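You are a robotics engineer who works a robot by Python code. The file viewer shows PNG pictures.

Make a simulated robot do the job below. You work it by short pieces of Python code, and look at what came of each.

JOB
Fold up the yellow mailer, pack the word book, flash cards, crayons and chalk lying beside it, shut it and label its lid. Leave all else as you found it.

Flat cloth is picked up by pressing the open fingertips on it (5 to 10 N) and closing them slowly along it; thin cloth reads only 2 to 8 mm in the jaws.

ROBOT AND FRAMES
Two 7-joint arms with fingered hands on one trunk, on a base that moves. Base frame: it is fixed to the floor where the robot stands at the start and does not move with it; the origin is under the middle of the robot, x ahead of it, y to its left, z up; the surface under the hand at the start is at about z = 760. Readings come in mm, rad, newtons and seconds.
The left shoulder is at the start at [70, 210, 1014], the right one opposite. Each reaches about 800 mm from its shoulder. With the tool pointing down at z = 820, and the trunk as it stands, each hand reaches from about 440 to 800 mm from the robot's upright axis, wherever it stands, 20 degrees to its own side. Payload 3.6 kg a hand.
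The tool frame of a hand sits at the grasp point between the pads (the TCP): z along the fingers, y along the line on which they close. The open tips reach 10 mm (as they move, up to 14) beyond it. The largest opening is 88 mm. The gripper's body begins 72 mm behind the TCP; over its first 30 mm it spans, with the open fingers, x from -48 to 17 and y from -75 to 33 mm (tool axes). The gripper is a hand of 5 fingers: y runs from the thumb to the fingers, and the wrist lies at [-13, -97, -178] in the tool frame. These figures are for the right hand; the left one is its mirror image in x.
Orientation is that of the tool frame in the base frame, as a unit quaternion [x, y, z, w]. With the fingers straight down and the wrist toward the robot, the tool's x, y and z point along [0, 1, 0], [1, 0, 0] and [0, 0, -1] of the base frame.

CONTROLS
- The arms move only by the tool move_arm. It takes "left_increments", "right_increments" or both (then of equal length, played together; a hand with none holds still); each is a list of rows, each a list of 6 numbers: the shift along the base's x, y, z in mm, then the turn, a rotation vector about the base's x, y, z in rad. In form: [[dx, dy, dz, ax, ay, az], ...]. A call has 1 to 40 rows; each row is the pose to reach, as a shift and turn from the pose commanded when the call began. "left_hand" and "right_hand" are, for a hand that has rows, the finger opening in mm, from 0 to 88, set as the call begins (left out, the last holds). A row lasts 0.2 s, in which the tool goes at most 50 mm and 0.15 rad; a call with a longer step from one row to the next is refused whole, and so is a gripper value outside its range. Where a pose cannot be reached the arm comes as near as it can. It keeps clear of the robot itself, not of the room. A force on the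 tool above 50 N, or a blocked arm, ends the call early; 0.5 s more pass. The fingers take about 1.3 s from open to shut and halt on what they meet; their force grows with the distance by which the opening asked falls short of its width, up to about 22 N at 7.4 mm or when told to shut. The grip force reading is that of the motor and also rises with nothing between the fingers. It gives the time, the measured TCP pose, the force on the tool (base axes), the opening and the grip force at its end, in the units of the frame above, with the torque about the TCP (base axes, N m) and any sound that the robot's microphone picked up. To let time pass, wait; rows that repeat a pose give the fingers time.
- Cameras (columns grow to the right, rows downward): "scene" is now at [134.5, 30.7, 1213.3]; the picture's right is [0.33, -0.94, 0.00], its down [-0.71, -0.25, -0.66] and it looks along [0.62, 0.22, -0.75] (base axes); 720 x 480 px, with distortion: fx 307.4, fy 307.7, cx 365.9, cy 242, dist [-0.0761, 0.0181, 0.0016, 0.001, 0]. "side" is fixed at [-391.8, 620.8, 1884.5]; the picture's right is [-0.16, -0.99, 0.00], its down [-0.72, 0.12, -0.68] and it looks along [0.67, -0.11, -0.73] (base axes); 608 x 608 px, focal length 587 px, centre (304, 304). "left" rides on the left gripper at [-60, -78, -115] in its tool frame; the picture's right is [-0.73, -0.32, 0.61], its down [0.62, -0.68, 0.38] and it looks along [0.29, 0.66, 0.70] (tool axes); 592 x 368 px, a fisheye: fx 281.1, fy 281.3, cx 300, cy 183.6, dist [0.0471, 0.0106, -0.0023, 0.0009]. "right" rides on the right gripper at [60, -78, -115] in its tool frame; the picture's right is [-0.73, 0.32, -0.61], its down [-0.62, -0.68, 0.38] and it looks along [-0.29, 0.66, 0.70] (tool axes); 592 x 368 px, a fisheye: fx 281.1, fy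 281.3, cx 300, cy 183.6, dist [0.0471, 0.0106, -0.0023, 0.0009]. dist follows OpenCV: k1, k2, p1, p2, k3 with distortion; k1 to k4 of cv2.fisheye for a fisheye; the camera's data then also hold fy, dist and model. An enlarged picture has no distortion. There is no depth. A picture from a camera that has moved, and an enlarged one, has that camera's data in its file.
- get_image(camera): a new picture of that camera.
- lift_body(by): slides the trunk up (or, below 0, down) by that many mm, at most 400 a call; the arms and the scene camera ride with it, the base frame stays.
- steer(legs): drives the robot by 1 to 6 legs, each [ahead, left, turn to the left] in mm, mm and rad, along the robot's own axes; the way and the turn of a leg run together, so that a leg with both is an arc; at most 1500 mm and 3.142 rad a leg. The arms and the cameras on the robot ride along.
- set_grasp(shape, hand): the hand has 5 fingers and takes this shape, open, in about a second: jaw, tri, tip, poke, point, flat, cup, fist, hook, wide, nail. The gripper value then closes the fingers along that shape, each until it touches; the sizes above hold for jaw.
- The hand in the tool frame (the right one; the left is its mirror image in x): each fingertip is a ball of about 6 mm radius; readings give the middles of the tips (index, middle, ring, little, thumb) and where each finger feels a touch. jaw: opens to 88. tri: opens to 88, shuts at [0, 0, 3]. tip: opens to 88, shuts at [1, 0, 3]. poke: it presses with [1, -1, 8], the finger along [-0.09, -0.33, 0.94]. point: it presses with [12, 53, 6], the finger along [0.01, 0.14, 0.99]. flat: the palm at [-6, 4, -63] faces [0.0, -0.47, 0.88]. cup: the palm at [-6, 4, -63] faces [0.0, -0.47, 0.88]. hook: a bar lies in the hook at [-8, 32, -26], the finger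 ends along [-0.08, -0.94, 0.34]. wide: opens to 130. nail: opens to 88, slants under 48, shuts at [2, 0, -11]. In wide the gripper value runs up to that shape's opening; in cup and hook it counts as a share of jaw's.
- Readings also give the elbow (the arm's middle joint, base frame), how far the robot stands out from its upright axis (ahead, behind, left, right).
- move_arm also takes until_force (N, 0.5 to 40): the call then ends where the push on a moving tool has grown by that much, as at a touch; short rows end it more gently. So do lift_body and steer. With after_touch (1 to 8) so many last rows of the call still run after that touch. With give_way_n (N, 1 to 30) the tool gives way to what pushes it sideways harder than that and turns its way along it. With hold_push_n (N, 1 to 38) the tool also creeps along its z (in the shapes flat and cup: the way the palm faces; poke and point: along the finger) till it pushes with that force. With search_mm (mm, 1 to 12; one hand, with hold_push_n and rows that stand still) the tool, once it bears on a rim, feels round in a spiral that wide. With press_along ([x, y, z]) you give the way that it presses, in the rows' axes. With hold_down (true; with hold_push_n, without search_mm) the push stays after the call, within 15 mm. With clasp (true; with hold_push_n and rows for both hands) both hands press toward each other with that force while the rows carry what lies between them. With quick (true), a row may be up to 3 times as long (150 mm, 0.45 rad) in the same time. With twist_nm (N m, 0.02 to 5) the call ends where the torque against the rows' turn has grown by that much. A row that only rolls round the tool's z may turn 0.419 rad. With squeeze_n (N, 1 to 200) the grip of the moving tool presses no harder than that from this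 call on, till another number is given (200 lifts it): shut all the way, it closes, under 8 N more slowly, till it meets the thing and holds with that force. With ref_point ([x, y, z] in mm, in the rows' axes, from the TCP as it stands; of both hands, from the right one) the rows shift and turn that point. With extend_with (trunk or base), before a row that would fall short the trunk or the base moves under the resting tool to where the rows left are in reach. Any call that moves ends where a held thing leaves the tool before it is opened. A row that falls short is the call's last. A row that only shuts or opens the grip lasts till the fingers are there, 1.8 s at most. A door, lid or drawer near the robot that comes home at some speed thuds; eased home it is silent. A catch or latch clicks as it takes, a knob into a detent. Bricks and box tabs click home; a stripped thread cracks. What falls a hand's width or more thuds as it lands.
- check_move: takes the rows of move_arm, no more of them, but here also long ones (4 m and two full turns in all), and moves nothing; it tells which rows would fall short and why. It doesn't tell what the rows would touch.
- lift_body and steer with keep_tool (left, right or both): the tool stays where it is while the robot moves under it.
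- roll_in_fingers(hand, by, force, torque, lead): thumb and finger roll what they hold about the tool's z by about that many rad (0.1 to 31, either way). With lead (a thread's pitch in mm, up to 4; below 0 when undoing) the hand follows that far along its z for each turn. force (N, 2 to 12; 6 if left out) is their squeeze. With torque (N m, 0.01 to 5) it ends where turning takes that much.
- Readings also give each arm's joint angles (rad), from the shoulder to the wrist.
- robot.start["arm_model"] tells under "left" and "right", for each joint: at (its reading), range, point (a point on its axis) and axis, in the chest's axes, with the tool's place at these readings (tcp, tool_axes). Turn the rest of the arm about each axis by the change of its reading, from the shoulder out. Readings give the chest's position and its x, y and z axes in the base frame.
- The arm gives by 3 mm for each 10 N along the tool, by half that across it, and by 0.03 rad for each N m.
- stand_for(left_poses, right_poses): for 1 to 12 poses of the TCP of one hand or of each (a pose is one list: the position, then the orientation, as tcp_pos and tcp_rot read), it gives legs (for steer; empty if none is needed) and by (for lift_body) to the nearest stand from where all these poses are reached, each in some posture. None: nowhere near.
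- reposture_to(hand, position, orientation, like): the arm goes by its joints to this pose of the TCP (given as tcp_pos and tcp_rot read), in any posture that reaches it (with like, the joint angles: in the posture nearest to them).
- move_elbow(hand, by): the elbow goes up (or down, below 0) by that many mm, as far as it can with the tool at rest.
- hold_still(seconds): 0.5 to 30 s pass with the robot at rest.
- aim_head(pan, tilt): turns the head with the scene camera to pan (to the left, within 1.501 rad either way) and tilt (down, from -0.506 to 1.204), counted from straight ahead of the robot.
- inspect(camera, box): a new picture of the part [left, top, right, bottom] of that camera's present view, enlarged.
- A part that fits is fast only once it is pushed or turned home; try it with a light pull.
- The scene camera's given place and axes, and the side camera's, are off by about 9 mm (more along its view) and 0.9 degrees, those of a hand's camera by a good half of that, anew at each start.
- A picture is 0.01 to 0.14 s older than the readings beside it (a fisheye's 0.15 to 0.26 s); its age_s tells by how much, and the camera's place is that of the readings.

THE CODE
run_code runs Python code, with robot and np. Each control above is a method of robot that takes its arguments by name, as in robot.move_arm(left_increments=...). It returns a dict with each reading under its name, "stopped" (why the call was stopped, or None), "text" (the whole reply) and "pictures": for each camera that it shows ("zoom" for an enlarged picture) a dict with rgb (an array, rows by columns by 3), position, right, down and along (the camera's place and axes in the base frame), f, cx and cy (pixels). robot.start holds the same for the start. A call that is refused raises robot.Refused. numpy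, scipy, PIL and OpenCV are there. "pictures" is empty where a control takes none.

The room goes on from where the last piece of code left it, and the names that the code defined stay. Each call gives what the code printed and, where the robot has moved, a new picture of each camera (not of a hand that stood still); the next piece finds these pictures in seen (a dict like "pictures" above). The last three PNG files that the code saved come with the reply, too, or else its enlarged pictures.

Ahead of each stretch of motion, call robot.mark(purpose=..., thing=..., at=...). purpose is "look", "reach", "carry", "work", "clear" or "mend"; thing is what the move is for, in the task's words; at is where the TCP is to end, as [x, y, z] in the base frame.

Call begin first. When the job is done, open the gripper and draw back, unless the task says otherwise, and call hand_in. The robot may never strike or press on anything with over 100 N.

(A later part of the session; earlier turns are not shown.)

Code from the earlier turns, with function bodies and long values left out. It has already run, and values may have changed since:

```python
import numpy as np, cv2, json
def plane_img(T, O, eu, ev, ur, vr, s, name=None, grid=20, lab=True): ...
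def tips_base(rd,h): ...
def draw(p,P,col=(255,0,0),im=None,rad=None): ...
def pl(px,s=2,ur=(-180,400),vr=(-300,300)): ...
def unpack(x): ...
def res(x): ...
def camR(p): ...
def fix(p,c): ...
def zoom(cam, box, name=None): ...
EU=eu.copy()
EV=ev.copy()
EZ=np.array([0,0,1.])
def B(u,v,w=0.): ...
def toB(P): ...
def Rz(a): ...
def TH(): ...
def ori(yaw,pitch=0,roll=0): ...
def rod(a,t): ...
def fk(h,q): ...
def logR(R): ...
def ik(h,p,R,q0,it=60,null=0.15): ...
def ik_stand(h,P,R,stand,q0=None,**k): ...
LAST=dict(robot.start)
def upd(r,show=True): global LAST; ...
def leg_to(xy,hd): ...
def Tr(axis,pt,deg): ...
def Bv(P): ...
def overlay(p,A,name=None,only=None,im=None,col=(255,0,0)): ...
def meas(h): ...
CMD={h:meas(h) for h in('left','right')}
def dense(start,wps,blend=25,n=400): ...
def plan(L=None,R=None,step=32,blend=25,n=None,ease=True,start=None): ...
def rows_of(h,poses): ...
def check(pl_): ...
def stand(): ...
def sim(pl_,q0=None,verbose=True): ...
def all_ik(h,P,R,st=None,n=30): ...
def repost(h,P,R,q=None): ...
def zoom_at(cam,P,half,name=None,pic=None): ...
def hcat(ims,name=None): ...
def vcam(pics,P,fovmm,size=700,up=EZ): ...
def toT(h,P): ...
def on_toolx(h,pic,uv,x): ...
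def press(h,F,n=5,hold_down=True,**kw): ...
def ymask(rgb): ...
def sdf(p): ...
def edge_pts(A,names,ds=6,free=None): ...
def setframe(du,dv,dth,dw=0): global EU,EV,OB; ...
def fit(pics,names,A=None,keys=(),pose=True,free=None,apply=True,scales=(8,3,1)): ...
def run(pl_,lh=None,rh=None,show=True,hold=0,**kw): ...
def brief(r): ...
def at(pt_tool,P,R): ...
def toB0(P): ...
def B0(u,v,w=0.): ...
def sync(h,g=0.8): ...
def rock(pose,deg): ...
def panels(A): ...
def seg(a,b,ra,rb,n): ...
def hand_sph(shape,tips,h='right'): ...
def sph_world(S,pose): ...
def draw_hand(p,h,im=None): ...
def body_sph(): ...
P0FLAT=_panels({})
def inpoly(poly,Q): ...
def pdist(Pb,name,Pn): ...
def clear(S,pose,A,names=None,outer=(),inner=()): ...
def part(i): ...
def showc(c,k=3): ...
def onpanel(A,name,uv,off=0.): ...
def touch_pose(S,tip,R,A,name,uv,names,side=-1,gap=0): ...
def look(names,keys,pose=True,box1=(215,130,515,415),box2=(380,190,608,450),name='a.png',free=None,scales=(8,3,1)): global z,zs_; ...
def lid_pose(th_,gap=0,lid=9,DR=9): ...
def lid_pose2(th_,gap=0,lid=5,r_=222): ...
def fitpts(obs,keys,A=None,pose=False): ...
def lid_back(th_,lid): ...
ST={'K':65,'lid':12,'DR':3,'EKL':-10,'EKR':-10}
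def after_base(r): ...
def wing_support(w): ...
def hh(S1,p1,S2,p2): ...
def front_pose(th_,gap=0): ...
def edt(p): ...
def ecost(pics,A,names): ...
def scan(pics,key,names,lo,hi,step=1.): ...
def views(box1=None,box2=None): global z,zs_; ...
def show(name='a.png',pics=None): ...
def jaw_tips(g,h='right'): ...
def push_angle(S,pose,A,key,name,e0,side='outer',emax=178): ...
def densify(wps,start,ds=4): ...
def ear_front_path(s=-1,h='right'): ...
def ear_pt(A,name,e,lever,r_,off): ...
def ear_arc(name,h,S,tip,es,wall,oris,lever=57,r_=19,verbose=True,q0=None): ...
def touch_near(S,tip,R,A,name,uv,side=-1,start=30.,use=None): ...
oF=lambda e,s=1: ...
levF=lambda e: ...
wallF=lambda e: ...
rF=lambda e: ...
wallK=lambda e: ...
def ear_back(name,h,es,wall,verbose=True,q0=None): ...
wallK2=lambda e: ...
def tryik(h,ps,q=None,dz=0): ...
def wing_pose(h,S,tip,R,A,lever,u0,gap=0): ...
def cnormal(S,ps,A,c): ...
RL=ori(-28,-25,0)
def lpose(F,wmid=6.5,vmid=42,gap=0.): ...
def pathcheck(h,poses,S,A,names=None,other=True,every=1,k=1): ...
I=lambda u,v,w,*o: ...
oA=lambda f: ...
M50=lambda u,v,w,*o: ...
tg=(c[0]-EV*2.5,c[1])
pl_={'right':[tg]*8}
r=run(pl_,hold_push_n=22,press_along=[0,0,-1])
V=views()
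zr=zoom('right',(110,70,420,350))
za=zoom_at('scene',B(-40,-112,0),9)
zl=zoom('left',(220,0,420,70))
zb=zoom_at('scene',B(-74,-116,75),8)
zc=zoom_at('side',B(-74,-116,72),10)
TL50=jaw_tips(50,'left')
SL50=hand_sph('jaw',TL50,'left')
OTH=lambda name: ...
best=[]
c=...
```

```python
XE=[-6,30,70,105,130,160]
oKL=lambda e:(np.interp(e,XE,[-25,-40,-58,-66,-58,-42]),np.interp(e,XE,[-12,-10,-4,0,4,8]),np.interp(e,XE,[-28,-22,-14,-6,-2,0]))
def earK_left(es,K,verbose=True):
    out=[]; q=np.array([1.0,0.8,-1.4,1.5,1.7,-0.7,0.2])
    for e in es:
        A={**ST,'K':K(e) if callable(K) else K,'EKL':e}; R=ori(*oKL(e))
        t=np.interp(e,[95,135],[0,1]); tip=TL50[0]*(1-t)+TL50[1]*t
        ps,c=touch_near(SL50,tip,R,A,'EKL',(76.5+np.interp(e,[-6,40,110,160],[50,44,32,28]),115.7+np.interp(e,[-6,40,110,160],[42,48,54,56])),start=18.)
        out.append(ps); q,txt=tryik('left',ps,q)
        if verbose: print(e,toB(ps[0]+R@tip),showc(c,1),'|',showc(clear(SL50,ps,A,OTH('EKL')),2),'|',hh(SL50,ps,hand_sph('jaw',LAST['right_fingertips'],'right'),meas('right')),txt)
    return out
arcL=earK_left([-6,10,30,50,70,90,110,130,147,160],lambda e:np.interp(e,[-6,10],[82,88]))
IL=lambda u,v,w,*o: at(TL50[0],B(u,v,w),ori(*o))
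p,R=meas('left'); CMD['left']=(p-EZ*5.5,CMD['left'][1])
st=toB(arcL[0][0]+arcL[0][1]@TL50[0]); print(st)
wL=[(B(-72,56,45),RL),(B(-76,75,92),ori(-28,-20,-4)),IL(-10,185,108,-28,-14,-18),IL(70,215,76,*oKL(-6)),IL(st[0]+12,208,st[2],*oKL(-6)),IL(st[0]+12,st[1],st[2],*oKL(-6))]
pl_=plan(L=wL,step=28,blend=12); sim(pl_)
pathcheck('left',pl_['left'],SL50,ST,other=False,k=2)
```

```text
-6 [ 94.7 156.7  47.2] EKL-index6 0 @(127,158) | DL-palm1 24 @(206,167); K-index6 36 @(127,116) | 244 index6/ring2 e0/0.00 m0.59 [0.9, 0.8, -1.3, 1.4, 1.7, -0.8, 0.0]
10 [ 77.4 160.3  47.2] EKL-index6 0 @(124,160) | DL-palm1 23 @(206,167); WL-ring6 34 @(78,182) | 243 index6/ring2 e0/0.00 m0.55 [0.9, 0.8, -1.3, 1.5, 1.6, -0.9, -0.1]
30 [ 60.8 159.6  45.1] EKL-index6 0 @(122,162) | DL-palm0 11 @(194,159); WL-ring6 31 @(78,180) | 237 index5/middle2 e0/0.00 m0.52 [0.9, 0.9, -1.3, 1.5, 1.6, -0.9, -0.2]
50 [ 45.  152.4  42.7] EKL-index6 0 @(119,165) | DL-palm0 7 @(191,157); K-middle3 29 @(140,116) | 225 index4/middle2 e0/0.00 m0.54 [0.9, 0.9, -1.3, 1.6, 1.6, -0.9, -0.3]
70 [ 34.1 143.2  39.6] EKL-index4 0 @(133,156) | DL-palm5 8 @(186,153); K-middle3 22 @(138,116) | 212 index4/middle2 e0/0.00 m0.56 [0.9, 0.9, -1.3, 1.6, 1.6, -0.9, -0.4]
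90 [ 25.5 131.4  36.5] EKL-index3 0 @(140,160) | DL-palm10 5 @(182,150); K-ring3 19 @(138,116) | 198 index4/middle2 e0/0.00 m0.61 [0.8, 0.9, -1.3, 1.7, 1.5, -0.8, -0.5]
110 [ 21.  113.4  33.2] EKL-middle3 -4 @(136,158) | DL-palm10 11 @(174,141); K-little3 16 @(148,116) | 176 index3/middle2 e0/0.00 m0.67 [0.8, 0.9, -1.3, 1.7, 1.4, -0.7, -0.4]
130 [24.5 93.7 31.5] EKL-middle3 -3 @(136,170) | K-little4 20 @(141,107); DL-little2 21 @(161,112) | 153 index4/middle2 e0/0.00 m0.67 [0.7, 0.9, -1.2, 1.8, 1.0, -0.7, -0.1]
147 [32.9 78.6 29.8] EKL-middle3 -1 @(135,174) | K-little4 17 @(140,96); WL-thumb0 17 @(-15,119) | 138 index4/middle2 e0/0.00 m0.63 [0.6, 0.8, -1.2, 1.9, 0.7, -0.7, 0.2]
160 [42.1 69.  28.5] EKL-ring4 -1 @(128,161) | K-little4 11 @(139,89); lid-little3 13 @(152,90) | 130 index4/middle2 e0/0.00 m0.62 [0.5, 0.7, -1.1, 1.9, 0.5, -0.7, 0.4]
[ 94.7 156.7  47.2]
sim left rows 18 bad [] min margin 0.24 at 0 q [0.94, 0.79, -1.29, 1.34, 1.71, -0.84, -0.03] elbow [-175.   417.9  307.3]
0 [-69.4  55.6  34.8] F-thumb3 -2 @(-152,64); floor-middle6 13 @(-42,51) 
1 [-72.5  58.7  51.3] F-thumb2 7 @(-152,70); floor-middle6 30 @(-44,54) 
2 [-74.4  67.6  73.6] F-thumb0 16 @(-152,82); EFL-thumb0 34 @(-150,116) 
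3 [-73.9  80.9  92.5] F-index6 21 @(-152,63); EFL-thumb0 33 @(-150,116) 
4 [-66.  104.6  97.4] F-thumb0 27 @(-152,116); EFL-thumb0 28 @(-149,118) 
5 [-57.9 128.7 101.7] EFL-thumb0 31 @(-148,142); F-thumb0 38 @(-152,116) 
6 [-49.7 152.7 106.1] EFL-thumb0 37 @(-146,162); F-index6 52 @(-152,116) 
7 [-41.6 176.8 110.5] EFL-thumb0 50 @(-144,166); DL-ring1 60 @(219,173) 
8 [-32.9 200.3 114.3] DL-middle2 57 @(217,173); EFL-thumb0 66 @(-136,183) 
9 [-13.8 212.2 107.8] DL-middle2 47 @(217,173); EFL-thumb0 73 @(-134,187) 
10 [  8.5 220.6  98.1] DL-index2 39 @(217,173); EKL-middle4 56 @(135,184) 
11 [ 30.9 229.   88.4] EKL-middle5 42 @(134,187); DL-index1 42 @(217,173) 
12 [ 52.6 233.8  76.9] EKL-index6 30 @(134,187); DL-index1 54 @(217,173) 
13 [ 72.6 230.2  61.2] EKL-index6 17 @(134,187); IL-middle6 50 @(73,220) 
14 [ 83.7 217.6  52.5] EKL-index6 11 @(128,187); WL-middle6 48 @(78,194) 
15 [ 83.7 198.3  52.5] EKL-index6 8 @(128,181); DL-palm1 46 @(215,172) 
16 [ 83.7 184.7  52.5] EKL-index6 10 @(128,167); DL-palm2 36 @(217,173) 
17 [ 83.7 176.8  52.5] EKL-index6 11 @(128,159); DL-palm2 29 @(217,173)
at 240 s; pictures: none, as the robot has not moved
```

```python
robot.mark(purpose='work',thing='right inner wall of the mailer (keep its top pressed down)',at=meas('right')[0].tolist())
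r=press('right',22,n=3,press_along=[0,0,-1])
wL[0]=(B(-82,56,48),RL); wL[1]=(B(-80,75,92),ori(-28,-20,-4))
pl_=plan(L=wL,step=28,blend=12)
robot.mark(purpose='reach',thing='back-left ear of the mailer',at=wL[-1][0].tolist())
r=run(pl_,lh=50)
def snd(r): return [l for l in r['text'].split('\n') if any(w in l.lower() for w in('sound','click','heard','thud','microphone'))]
print(snd(r))
V=views()
scan(V,'K',['K','lid','T','DL','DR'],60,100); scan(V,'F',['F','EFL'],60,100); scan(V,'EKL',['EKL'],-20,20); show('q.png')
```

```text
t=240.9 stop=None
 left B[-67.   55.4  30.6] F[-2.5  0.8 18.5] gap 80.4 gf 0.1 q[1.11, 0.54, -1.75, 1.93, 0.83, -1.23, 1.08]
 right B[  -2.9 -123.9   13.9] F[-1.5 -3.5 20.9] gap 13.2 gf 13.7 q[0.62, 0.74, -1.02, 1.6, 1.48, -1.04, -1.07]
 {'left_mean force': [-2.59, 0.25, 19.77], 'left_still pressing with': 19, 'left_touch': [None, [6.9, 53.2, 9.9], None, None, None], 'right_mean force': [-0.44, -2.99, 19.39], 'right_still pressing with': 22, 'right_touch': [[4.3, 11.6, 2.1], [-9.6, 12.1, 1.9], [-23.4, 11.9, 0.0], [-41.2, 12.4, -60.9], [-0.1, 2.7, 1.4]]}
t=245.8 stop=None
 left B[ 81.5 178.1  53.1] F[ 0.5  0.3 -1.3] gap 49.7 gf 0.0 q[1.12, 0.83, -1.59, 1.38, 1.87, -0.7, -0.04]
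 right B[  -3.4 -124.2   14.6] F[-2.9 -3.2 21.3] gap 13.4 gf 13.9 q[0.62, 0.74, -1.02, 1.61, 1.48, -1.04, -1.07]
 {'right_still pressing with': 22, 'right_touch': [[5.0, 12.1, 3.6], [-9.4, 11.9, 2.0], [-22.8, 12.0, 1.1], [-34.9, 11.6, -10.1], [1.5, 2.9, 1.5]]}
   left off target [-2.2  1.3  0.6] rot 0.011
[]
K 82.0 cost 1.74 (median 2.78)
F 89.0 cost 1.26 (median 2.63)
EKL -6.0 cost 1.19 (median 2.06)
{'K': 82.0, 'lid': 10.0, 'DR': 4.0, 'EKL': -6.0, 'EKR': 90, 'DL': 1.7, 'F': 89.0, 'EFR': 90, 'EFL': -2.0, 'WR': 90, 'SR': 78, 'IR': 103}
at 246 s; pictures: scene, left, side, q.png
```

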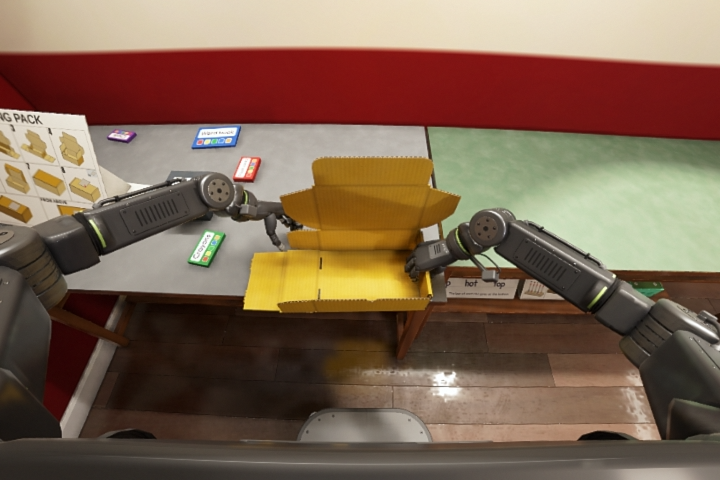

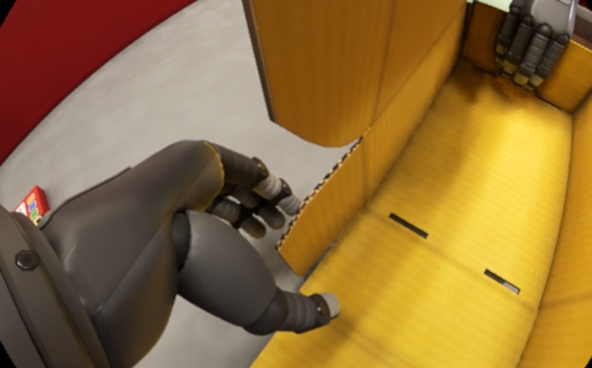

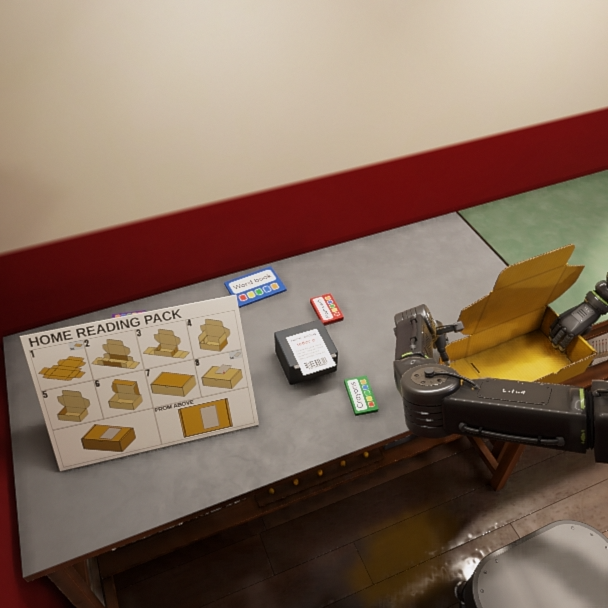

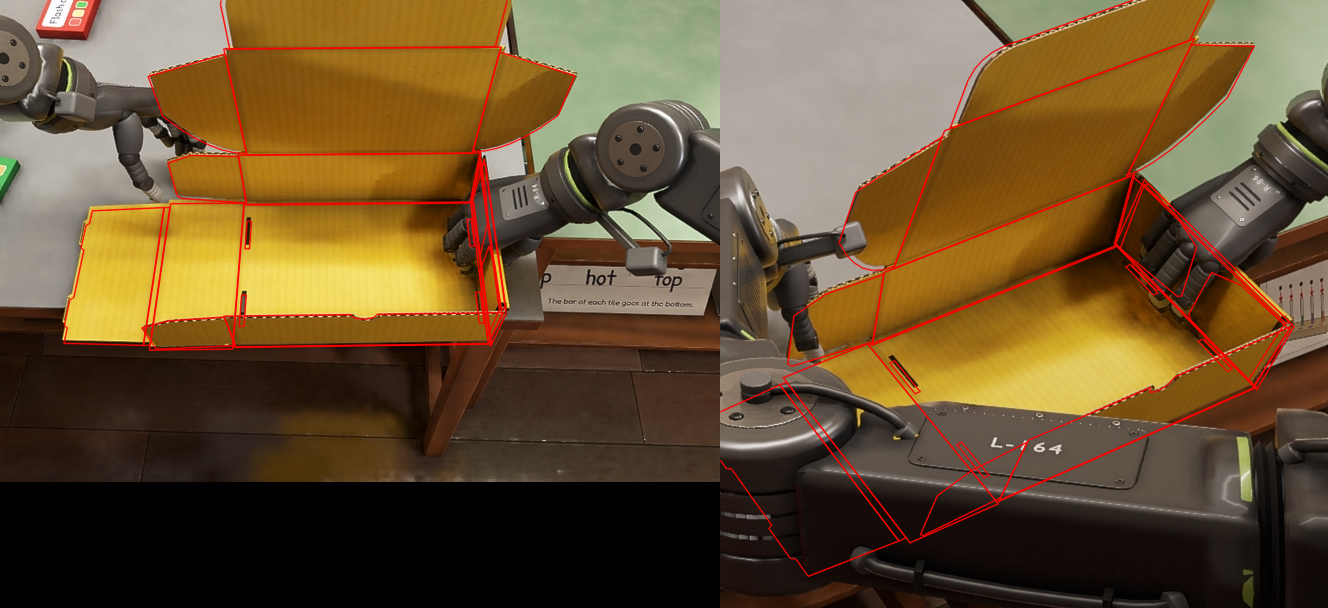

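```python
pl_=plan(L=arcL[:4],step=12,blend=6); sim(pl_)
robot.mark(purpose='work',thing='back-left ear of the mailer',at=arcL[3][0].tolist())
r=run(pl_,lh=50); print(snd(r))
V=views(); ST['EKL']=50
scan(V,'K',['K','lid','T','DL','DR'],60,100); scan(V,'F',['F','EFL'],60,100); scan(V,'EKL',['EKL'],10,80); show('r.png')
```

```text
sim left rows 15 bad [] min margin 0.56 at 9 q [0.89, 0.88, -1.31, 1.57, 1.61, -0.86, -0.29] elbow [-194.3  441.2  310.7]
t=249.1 stop=None
 left B[ 28.2 182.4  46.4] F[0.5 1.  0.8] gap 49.3 gf 0.0 q[1.12, 0.92, -1.64, 1.6, 1.76, -0.7, -0.31]
 right B[  -3.3 -123.9   14.4] F[-2.4 -3.9 21.9] gap 13.4 gf 14.0 q[0.62, 0.74, -1.02, 1.61, 1.47, -1.04, -1.07]
 {'left_touch': [[-12.0, 37.1, -8.1], None, None, None, None], 'right_still pressing with': 22, 'right_touch': [[4.9, 12.4, 1.9], [-9.4, 11.6, 1.8], [-22.7, 13.5, -1.2], [-35.4, 12.7, -9.8], [1.3, 3.0, 1.3]]}
   left off target [-2.2  3.  -0.6] rot 0.002
[]
K 82.0 cost 1.72 (median 2.80)
F 89.0 cost 1.04 (median 2.56)
EKL 52.0 cost 1.10 (median 2.37)
{'K': 82.0, 'lid': 10.0, 'DR': 4.0, 'EKL': 52.0, 'EKR': 90, 'DL': 1.7, 'F': 89.0, 'EFR': 90, 'EFL': -2.0, 'WR': 90, 'SR': 78, 'IR': 103}
at 249 s; pictures: scene, left, side, r.png
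```

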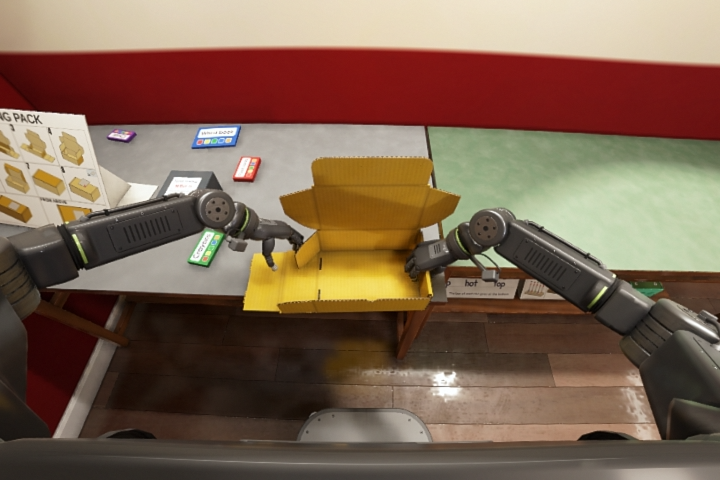

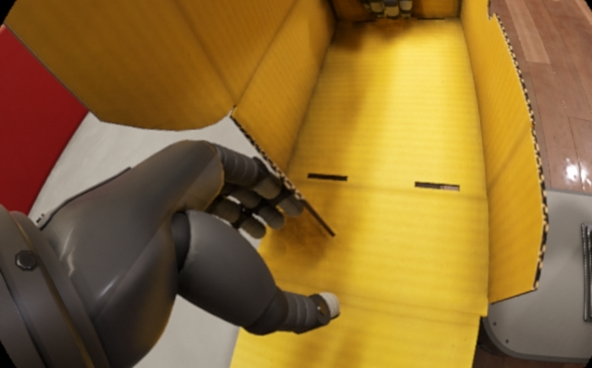

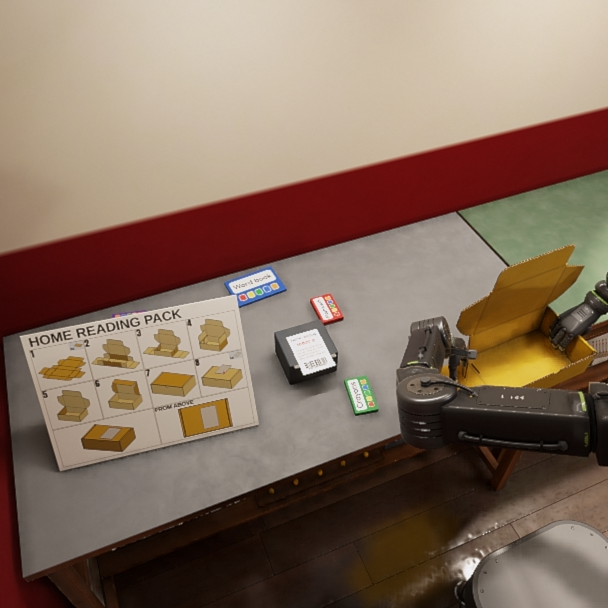

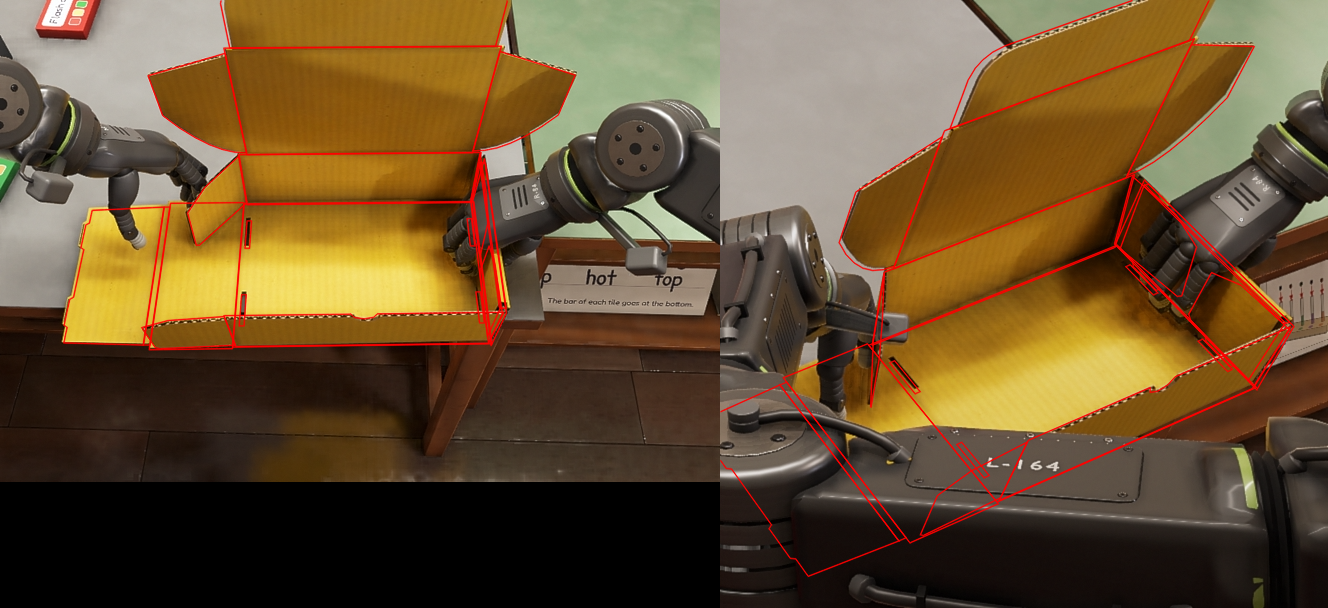

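```python
arcL2=earK_left([70,90,110,130,147,161],82)
pl_=plan(L=arcL2,step=18,blend=8); sim(pl_)
robot.mark(purpose='work',thing='back-left ear of the mailer',at=arcL2[-1][0].tolist())
r=run(pl_,lh=50); print(snd(r))
V=views(); ST['EKL']=158
scan(V,'K',['K','lid','T','DL','DR'],60,100); scan(V,'EKL',['EKL'],120,178); show('s.png')
```

```text
70 [ 38.8 144.   43.8] EKL-index3 0 @(143,157) | DL-ring0 10 @(182,151); K-middle3 24 @(141,116) | 213 index4/middle2 e0/0.00 m0.57 [0.9, 0.9, -1.3, 1.6, 1.6, -0.8, -0.4]
90 [ 29.7 131.4  41.6] EKL-index3 0 @(140,163) | DL-palm10 7 @(183,151); K-ring3 21 @(141,116) | 198 index4/middle2 e0/0.00 m0.61 [0.9, 0.9, -1.3, 1.7, 1.5, -0.8, -0.5]
110 [ 24.9 113.4  38.8] EKL-middle3 -3 @(137,161) | DL-little2 16 @(164,130); K-little4 19 @(143,116) | 177 index4/middle2 e0/0.00 m0.67 [0.8, 0.9, -1.3, 1.7, 1.4, -0.7, -0.4]
130 [28.2 93.7 36.7] EKL-middle3 -1 @(137,173) | K-little5 24 @(135,108); DL-little3 25 @(157,109) | 154 index4/middle2 e0/0.00 m0.67 [0.7, 0.9, -1.3, 1.8, 1.1, -0.7, -0.1]
147 [37.3 77.9 34.1] EKL-middle4 0 @(126,175) | K-little5 19 @(133,95); lid-little3 21 @(155,96) | 138 index4/middle2 e0/0.00 m0.63 [0.6, 0.8, -1.2, 1.9, 0.7, -0.7, 0.3]
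161 [47.1 68.  31.7] EKL-ring4 0 @(129,162) | K-little5 12 @(132,88); lid-little3 15 @(152,89) | 130 index4/middle2 e0/0.00 m0.62 [0.6, 0.7, -1.1, 1.9, 0.5, -0.8, 0.4]
sim left rows 17 bad [] min margin 0.62 at 14 q [0.59, 0.75, -1.18, 1.89, 0.49, -0.73, 0.48] elbow [-225.   411.   242.9]
t=252.9 stop=None
 left B[15.4 84.1 29.8] F[-0.2  0.6  0.1] gap 49.7 gf 0.0 q[0.75, 0.8, -1.39, 1.91, 0.42, -0.68, 0.67]
 right B[  -3.3 -123.4   12.8] F[-1.3 -2.8 20.6] gap 13.4 gf 14.0 q[0.62, 0.74, -1.02, 1.61, 1.48, -1.04, -1.07]
 {'left_touch': [None, None, [26.3, 45.4, -11.4], None, None], 'right_still pressing with': 22, 'right_touch': [[4.9, 11.7, 2.4], [-8.9, 12.6, 3.0], [-23.0, 12.7, 0.6], [-34.9, 13.6, -9.9], [0.9, 2.9, 0.8]]}
   left off target [-2.6  1.9 -0.5] rot 0.004
[]
K 82.0 cost 1.78 (median 2.82)
EKL 162.0 cost 2.08 (median 2.48)
{'K': 82.0, 'lid': 10.0, 'DR': 4.0, 'EKL': 162.0, 'EKR': 90, 'DL': 1.7, 'F': 89.0, 'EFR': 90, 'EFL': -2.0, 'WR': 90, 'SR': 78, 'IR': 103}
at 253 s; pictures: scene, left, side, s.png
```

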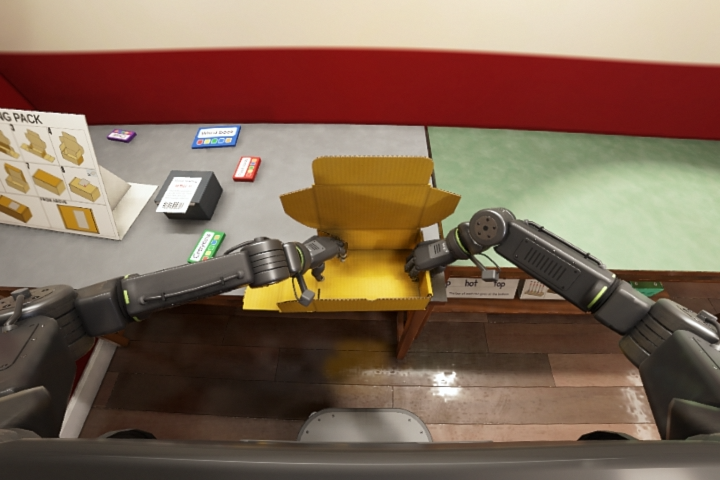

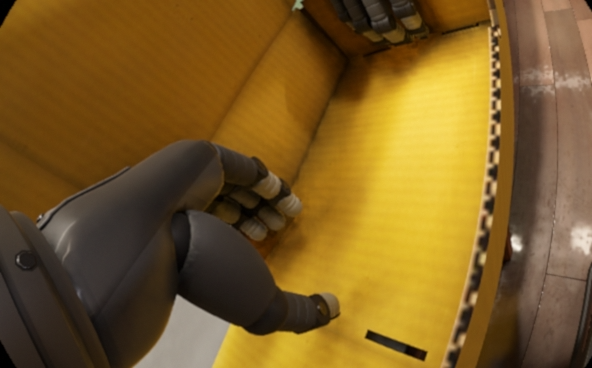

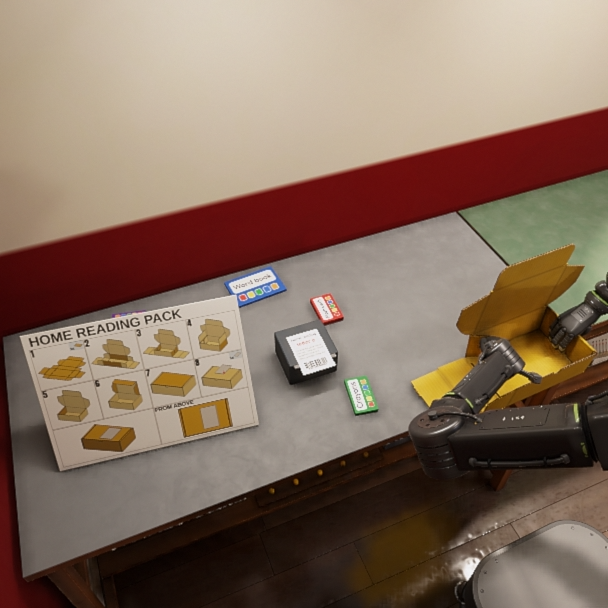

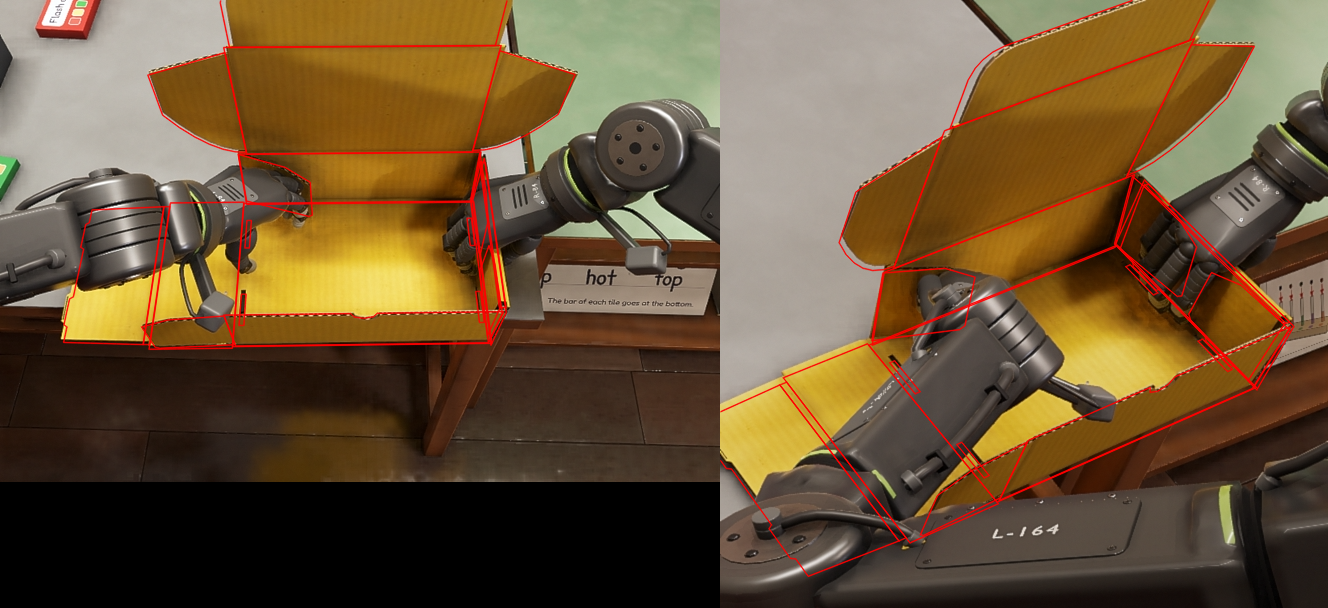

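```python
TL30=jaw_tips(30,'left'); SL30=hand_sph('jaw',TL30,'left')
I30=lambda u,v,w,*o: at(TL30[0],B(u,v,w),ori(*o))
wL=[I30(27,88,42,-56,5,-2),I30(18,104,62,-68,2,-3),I30(10,104,90,-80,0,-2),(B(-2,122,90),ori(-88,0,0)),(B(-4,123,60),ori(-90,0,0)),(B(-4,123,21),ori(-90,0,0))]
pl_=plan(L=wL,step=20,blend=8); sim(pl_)
pathcheck('left',pl_['left'],SL30,{**ST,'EKL':90},other=False,k=2,every=2)
print(showc(clear(SL30,(B(-20,123,10),ori(-90)),{**ST,'K':92,'EKL':90},OTH('EKL')),3))
```

```text
sim left rows 20 bad [] min margin 0.53 at 14 q [0.88, 0.79, -1.39, 1.64, 1.6, -0.84, -0.95] elbow [-184.4  419.1  292.3]
0 [18.1 84.6 31.5] EKL-thumb1 9 @(103,187); K-little4 17 @(138,93) 
2 [18.7 94.1 36. ] EKL-thumb0 -0 @(98,187); K-little4 15 @(142,99) 
4 [ 19.4 106.6  42.1] EKL-little6 -2 @(129,139); lid-little3 14 @(159,105) 
6 [ 17.3 116.6  53.1] EKL-little6 -6 @(139,142); DL-little2 15 @(177,111) 
8 [ 14.8 125.   65.5] EKL-ring6 -5 @(137,157); DL-palm10 16 @(203,122) 
10 [ 12.7 125.2  81.9] EKL-ring6 1 @(146,162); DL-palm10 19 @(220,116) 
12 [  7.3 124.2  91.7] EKL-ring6 13 @(146,164); DL-palm10 26 @(230,110) 
14 [ -2.4 122.2  83.1] EKL-ring6 13 @(140,176); DL-flange 37 @(271,173) 
16 [ -4.  123.   48.4] EKL-ring6 7 @(117,179); DL-neck 36 @(271,173) 
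18 [ -4.  123.   26.4] EKL-palm10 5 @(144,168); WL-thumb0 17 @(-4,145) 
19 [ -4. 123.  21.] EKL-palm10 2 @(143,170); WL-thumb0 12 @(-4,145) 
WL-thumb0 1 @(-20,145); floor-middle6 1 @(-11,102); DL-wrist 23 @(271,173)
at 253 s; pictures: none, as the robot has not moved
```

```python
robot.mark(purpose='reach',thing='back-left ear of the mailer (its top edge)',at=wL[-1][0].tolist())
r=run(pl_,lh=30); print(snd(r))
V=views(); ST['EKL']=90
scan(V,'K',['K','lid','T','DL','DR'],60,100); scan(V,'EKL',['EKL'],60,120); show('t.png')
```

```text
t=257.5 stop=None
 left B[ -5.6 125.1  20.5] F[-0.1  0.2 -0.5] gap 29.7 gf 0.0 q[1.12, 0.8, -1.74, 1.66, 1.77, -0.64, -0.97]
 right B[  -3.3 -123.2   12.4] F[-1.4 -2.9 21. ] gap 13.4 gf 13.9 q[0.62, 0.74, -1.02, 1.6, 1.47, -1.04, -1.07]
 {'right_still pressing with': 22, 'right_touch': [[5.7, 12.4, 2.4], [-9.7, 12.1, 1.9], [-23.0, 13.2, -0.2], [-35.0, 12.2, -10.6], [-0.6, 3.2, 1.0]]}
   left off target [-1.6  2.1 -0.5] rot 0.003
[]
K 82.0 cost 1.93 (median 2.82)
EKL 120.0 cost 2.22 (median 2.54)
{'K': 82.0, 'lid': 10.0, 'DR': 4.0, 'EKL': 120.0, 'EKR': 90, 'DL': 1.7, 'F': 89.0, 'EFR': 90, 'EFL': -2.0, 'WR': 90, 'SR': 78, 'IR': 103}
at 257 s; pictures: scene, left, side, t.png
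```

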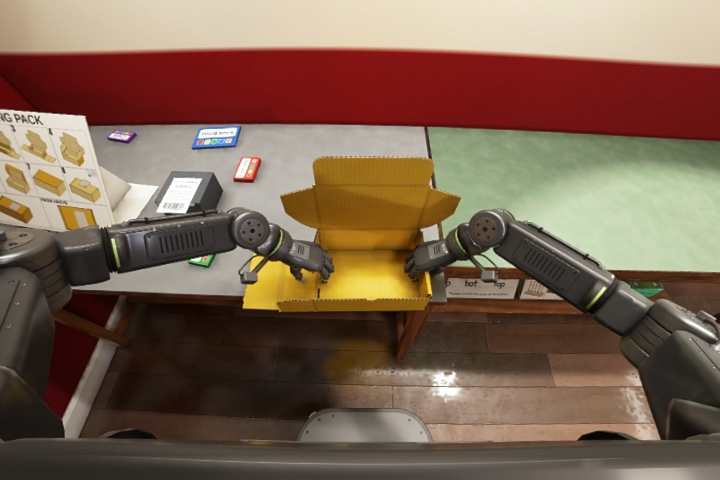

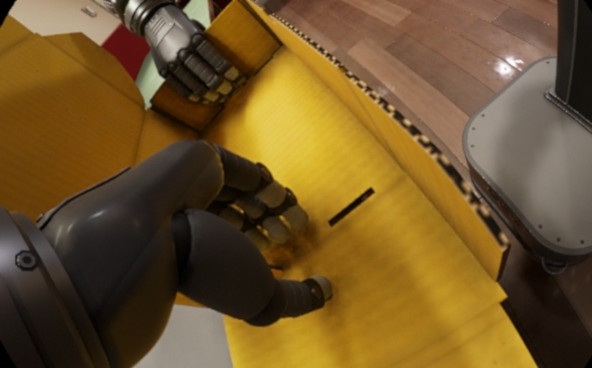

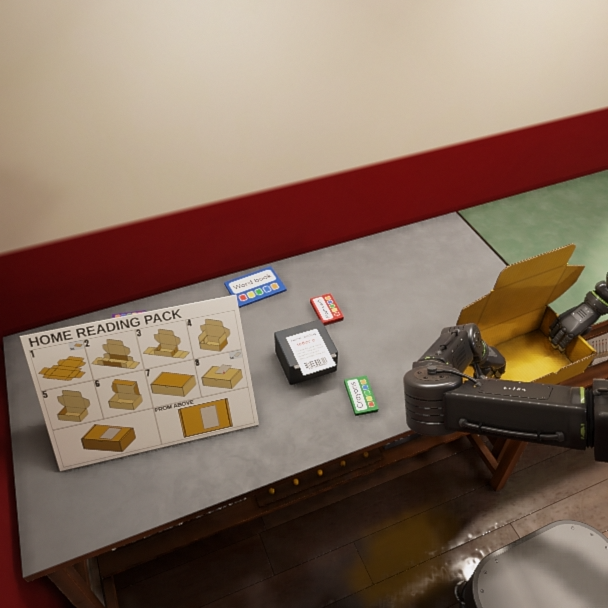

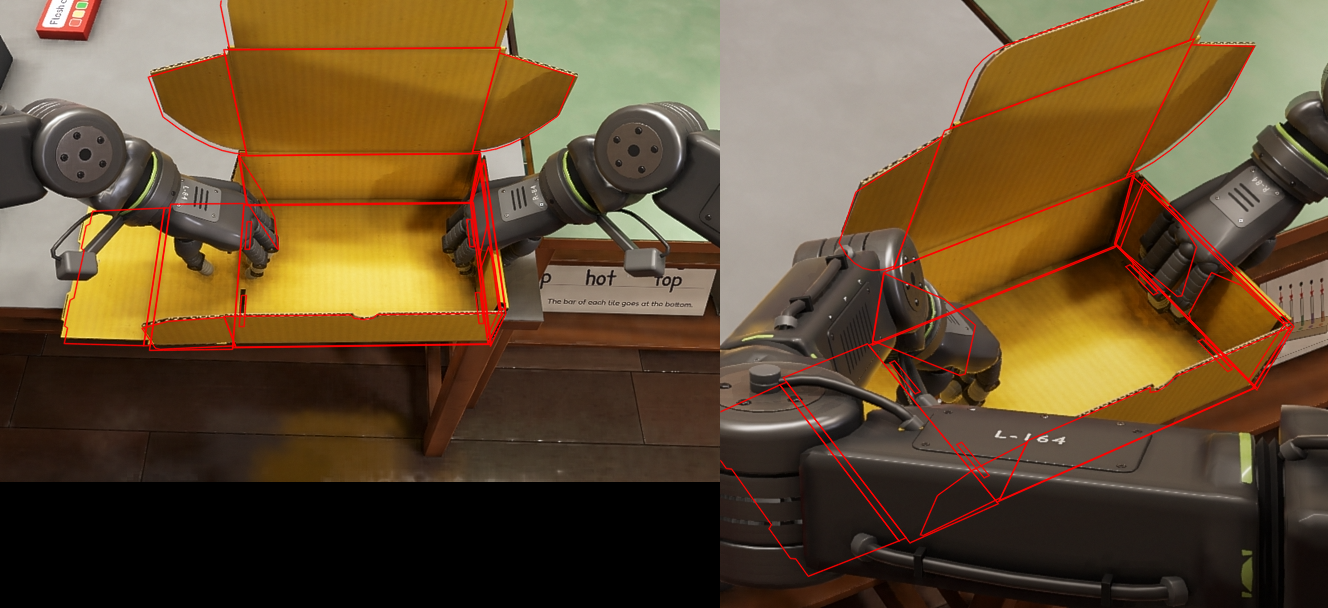

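```python
c=CMD['left']
pl_={'left':[(c[0]-EZ*3-EU*d,c[1]) for d in (0,0,0,0,2,4,6,8,10,12,14,14)]}
robot.mark(purpose='work',thing='back wall of the mailer (bring it upright by its ear)',at=(c[0]-EZ*10-EU*14).tolist())
r=run(pl_,hold_push_n=10,press_along=[0,0,-1]); print(snd(r), [k for k in r if k not in LAST or 'sound' in k])
V=views(); ST['EKL']=90
scan(V,'K',['K','lid','T','DL','DR'],60,100); show('u.png')
```

```text
t=260.3 stop=None
 left B[-17.6 123.8   9.2] F[ 3.7 -0.2  9.2] gap 31.2 gf 0.0 q[1.1, 0.82, -1.75, 1.69, 1.73, -0.61, -0.95]
 right B[  -2.7 -122.1   12.3] F[-0.  -1.5 21.7] gap 13.4 gf 14.0 q[0.62, 0.74, -1.02, 1.6, 1.46, -1.04, -1.06]
 {'left_touch': [[-7.9, 22.1, 10.5], None, None, None, [-3.9, -25.0, 10.8]], 'right_still pressing with': 22, 'right_touch': [[5.3, 11.9, 3.3], [-9.0, 12.2, 2.1], [-22.4, 11.6, -0.1], [-41.2, 11.4, -62.7], [-0.3, 3.8, 1.2]]}
   left off target [ 0.4  0.8 -8.8] rot 0.008
[] []
K 82.0 cost 1.60 (median 2.81)
{'K': 82.0, 'lid': 10.0, 'DR': 4.0, 'EKL': 90, 'EKR': 90, 'DL': 1.7, 'F': 89.0, 'EFR': 90, 'EFL': -2.0, 'WR': 90, 'SR': 78, 'IR': 103}
at 260 s; pictures: scene, left, side, u.png
```

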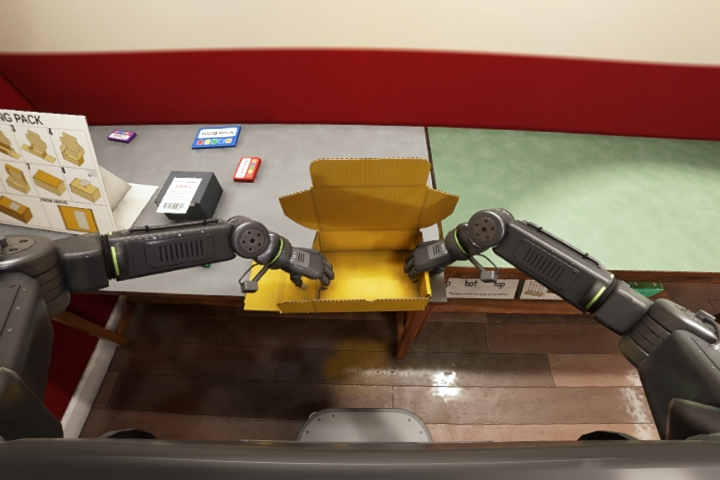

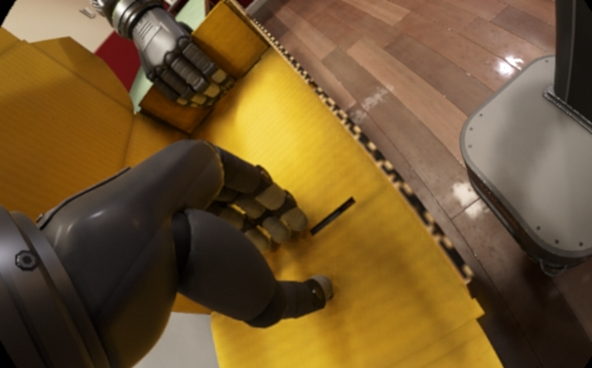

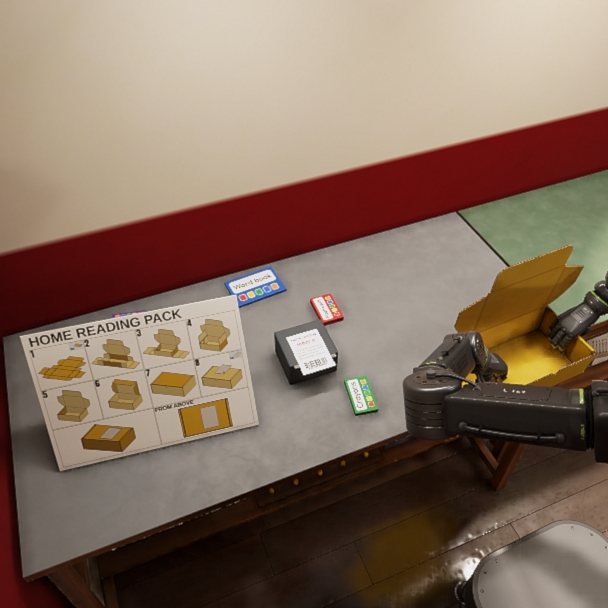

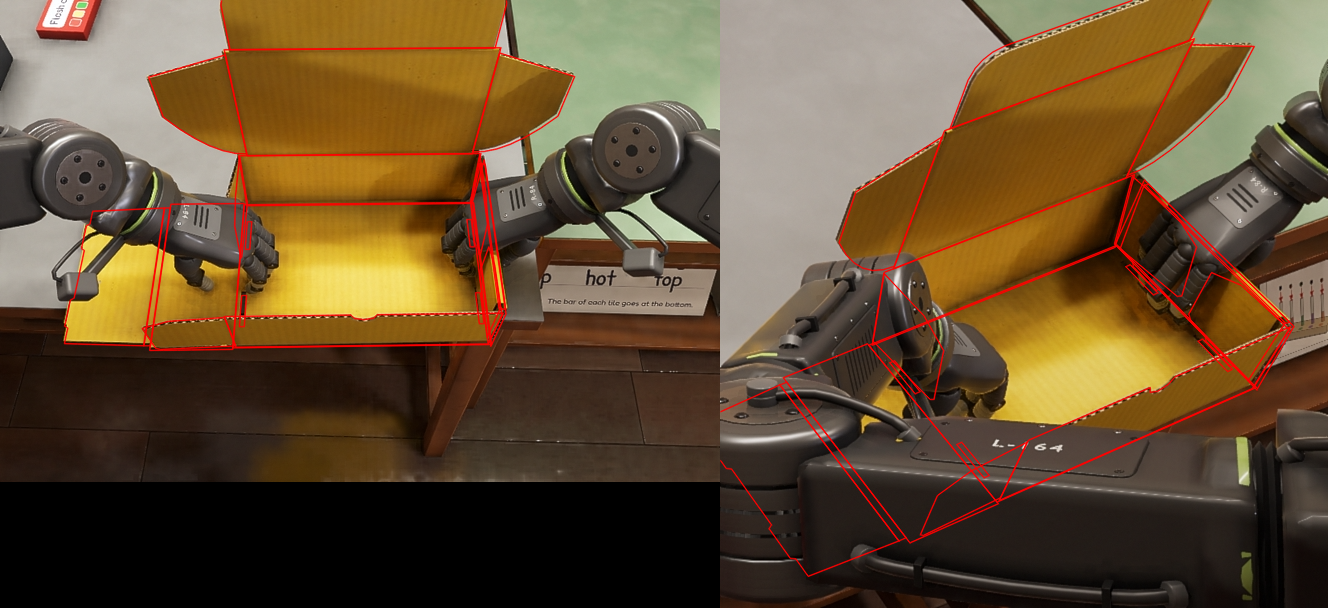

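```python
gp=(B(26,124,47),ori(-88,0,14))
for K in (82,91):
    ps=gp if K==82 else (gp[0]-EU*8-EZ*8,gp[1])
    print(K,showc(clear(SL30,ps,{**ST,'K':K,'EKL':85}),4))
p,R=meas('left'); CMD['left']=(p-EZ*3,CMD['left'][1])
wL=[(B(-14,124,24),ori(-90,0,3)),gp]
pl_=plan(L=wL,step=18,blend=8); sim(pl_)
robot.mark(purpose='mend',thing='back-left ear of the mailer (pinch it)',at=gp[0].tolist())
r=run(pl_,lh=34)
zl=zoom('left',(150,110,400,360)); zs1=zoom_at('scene',B(40,116,50),32); hcat([zl['rgb'],zs1['rgb']],'v.png')
```

```text
82 EKL-little6 8 @(142,142); K-little6 20 @(142,103); lid-little6 22 @(152,103); DL-little6 23 @(154,108)
91 EKL-little6 8 @(137,139); K-little6 18 @(137,103); lid-palm10 19 @(189,105); DL-palm10 19 @(189,108)
sim left rows 6 bad [] min margin 0.74 at 5 q [0.96, 0.86, -1.48, 1.77, 1.37, -0.64, -0.8] elbow [-185.1  433.8  315.1]
t=262.1 stop=None
 left B[ 23.8 124.1  48.6] F[-0.5 -0.2  0. ] gap 35.1 gf 0.1 q[1.17, 0.87, -1.75, 1.8, 1.4, -0.51, -0.72]
 right B[  -2.6 -122.7   12.1] F[-0.2 -1.5 20.7] gap 13.4 gf 13.9 q[0.62, 0.74, -1.02, 1.6, 1.47, -1.04, -1.07]
 {'right_still pressing with': 22, 'right_touch': [[5.2, 11.8, 3.4], [-9.4, 11.9, 1.8], [-23.0, 12.4, 0.8], [-35.6, 12.0, -10.4], [0.0, 2.8, 1.5]]}
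   left off target [-2.2  0.1  1.6] rot 0.004
at 262 s; pictures: scene, left, side, v.png
```

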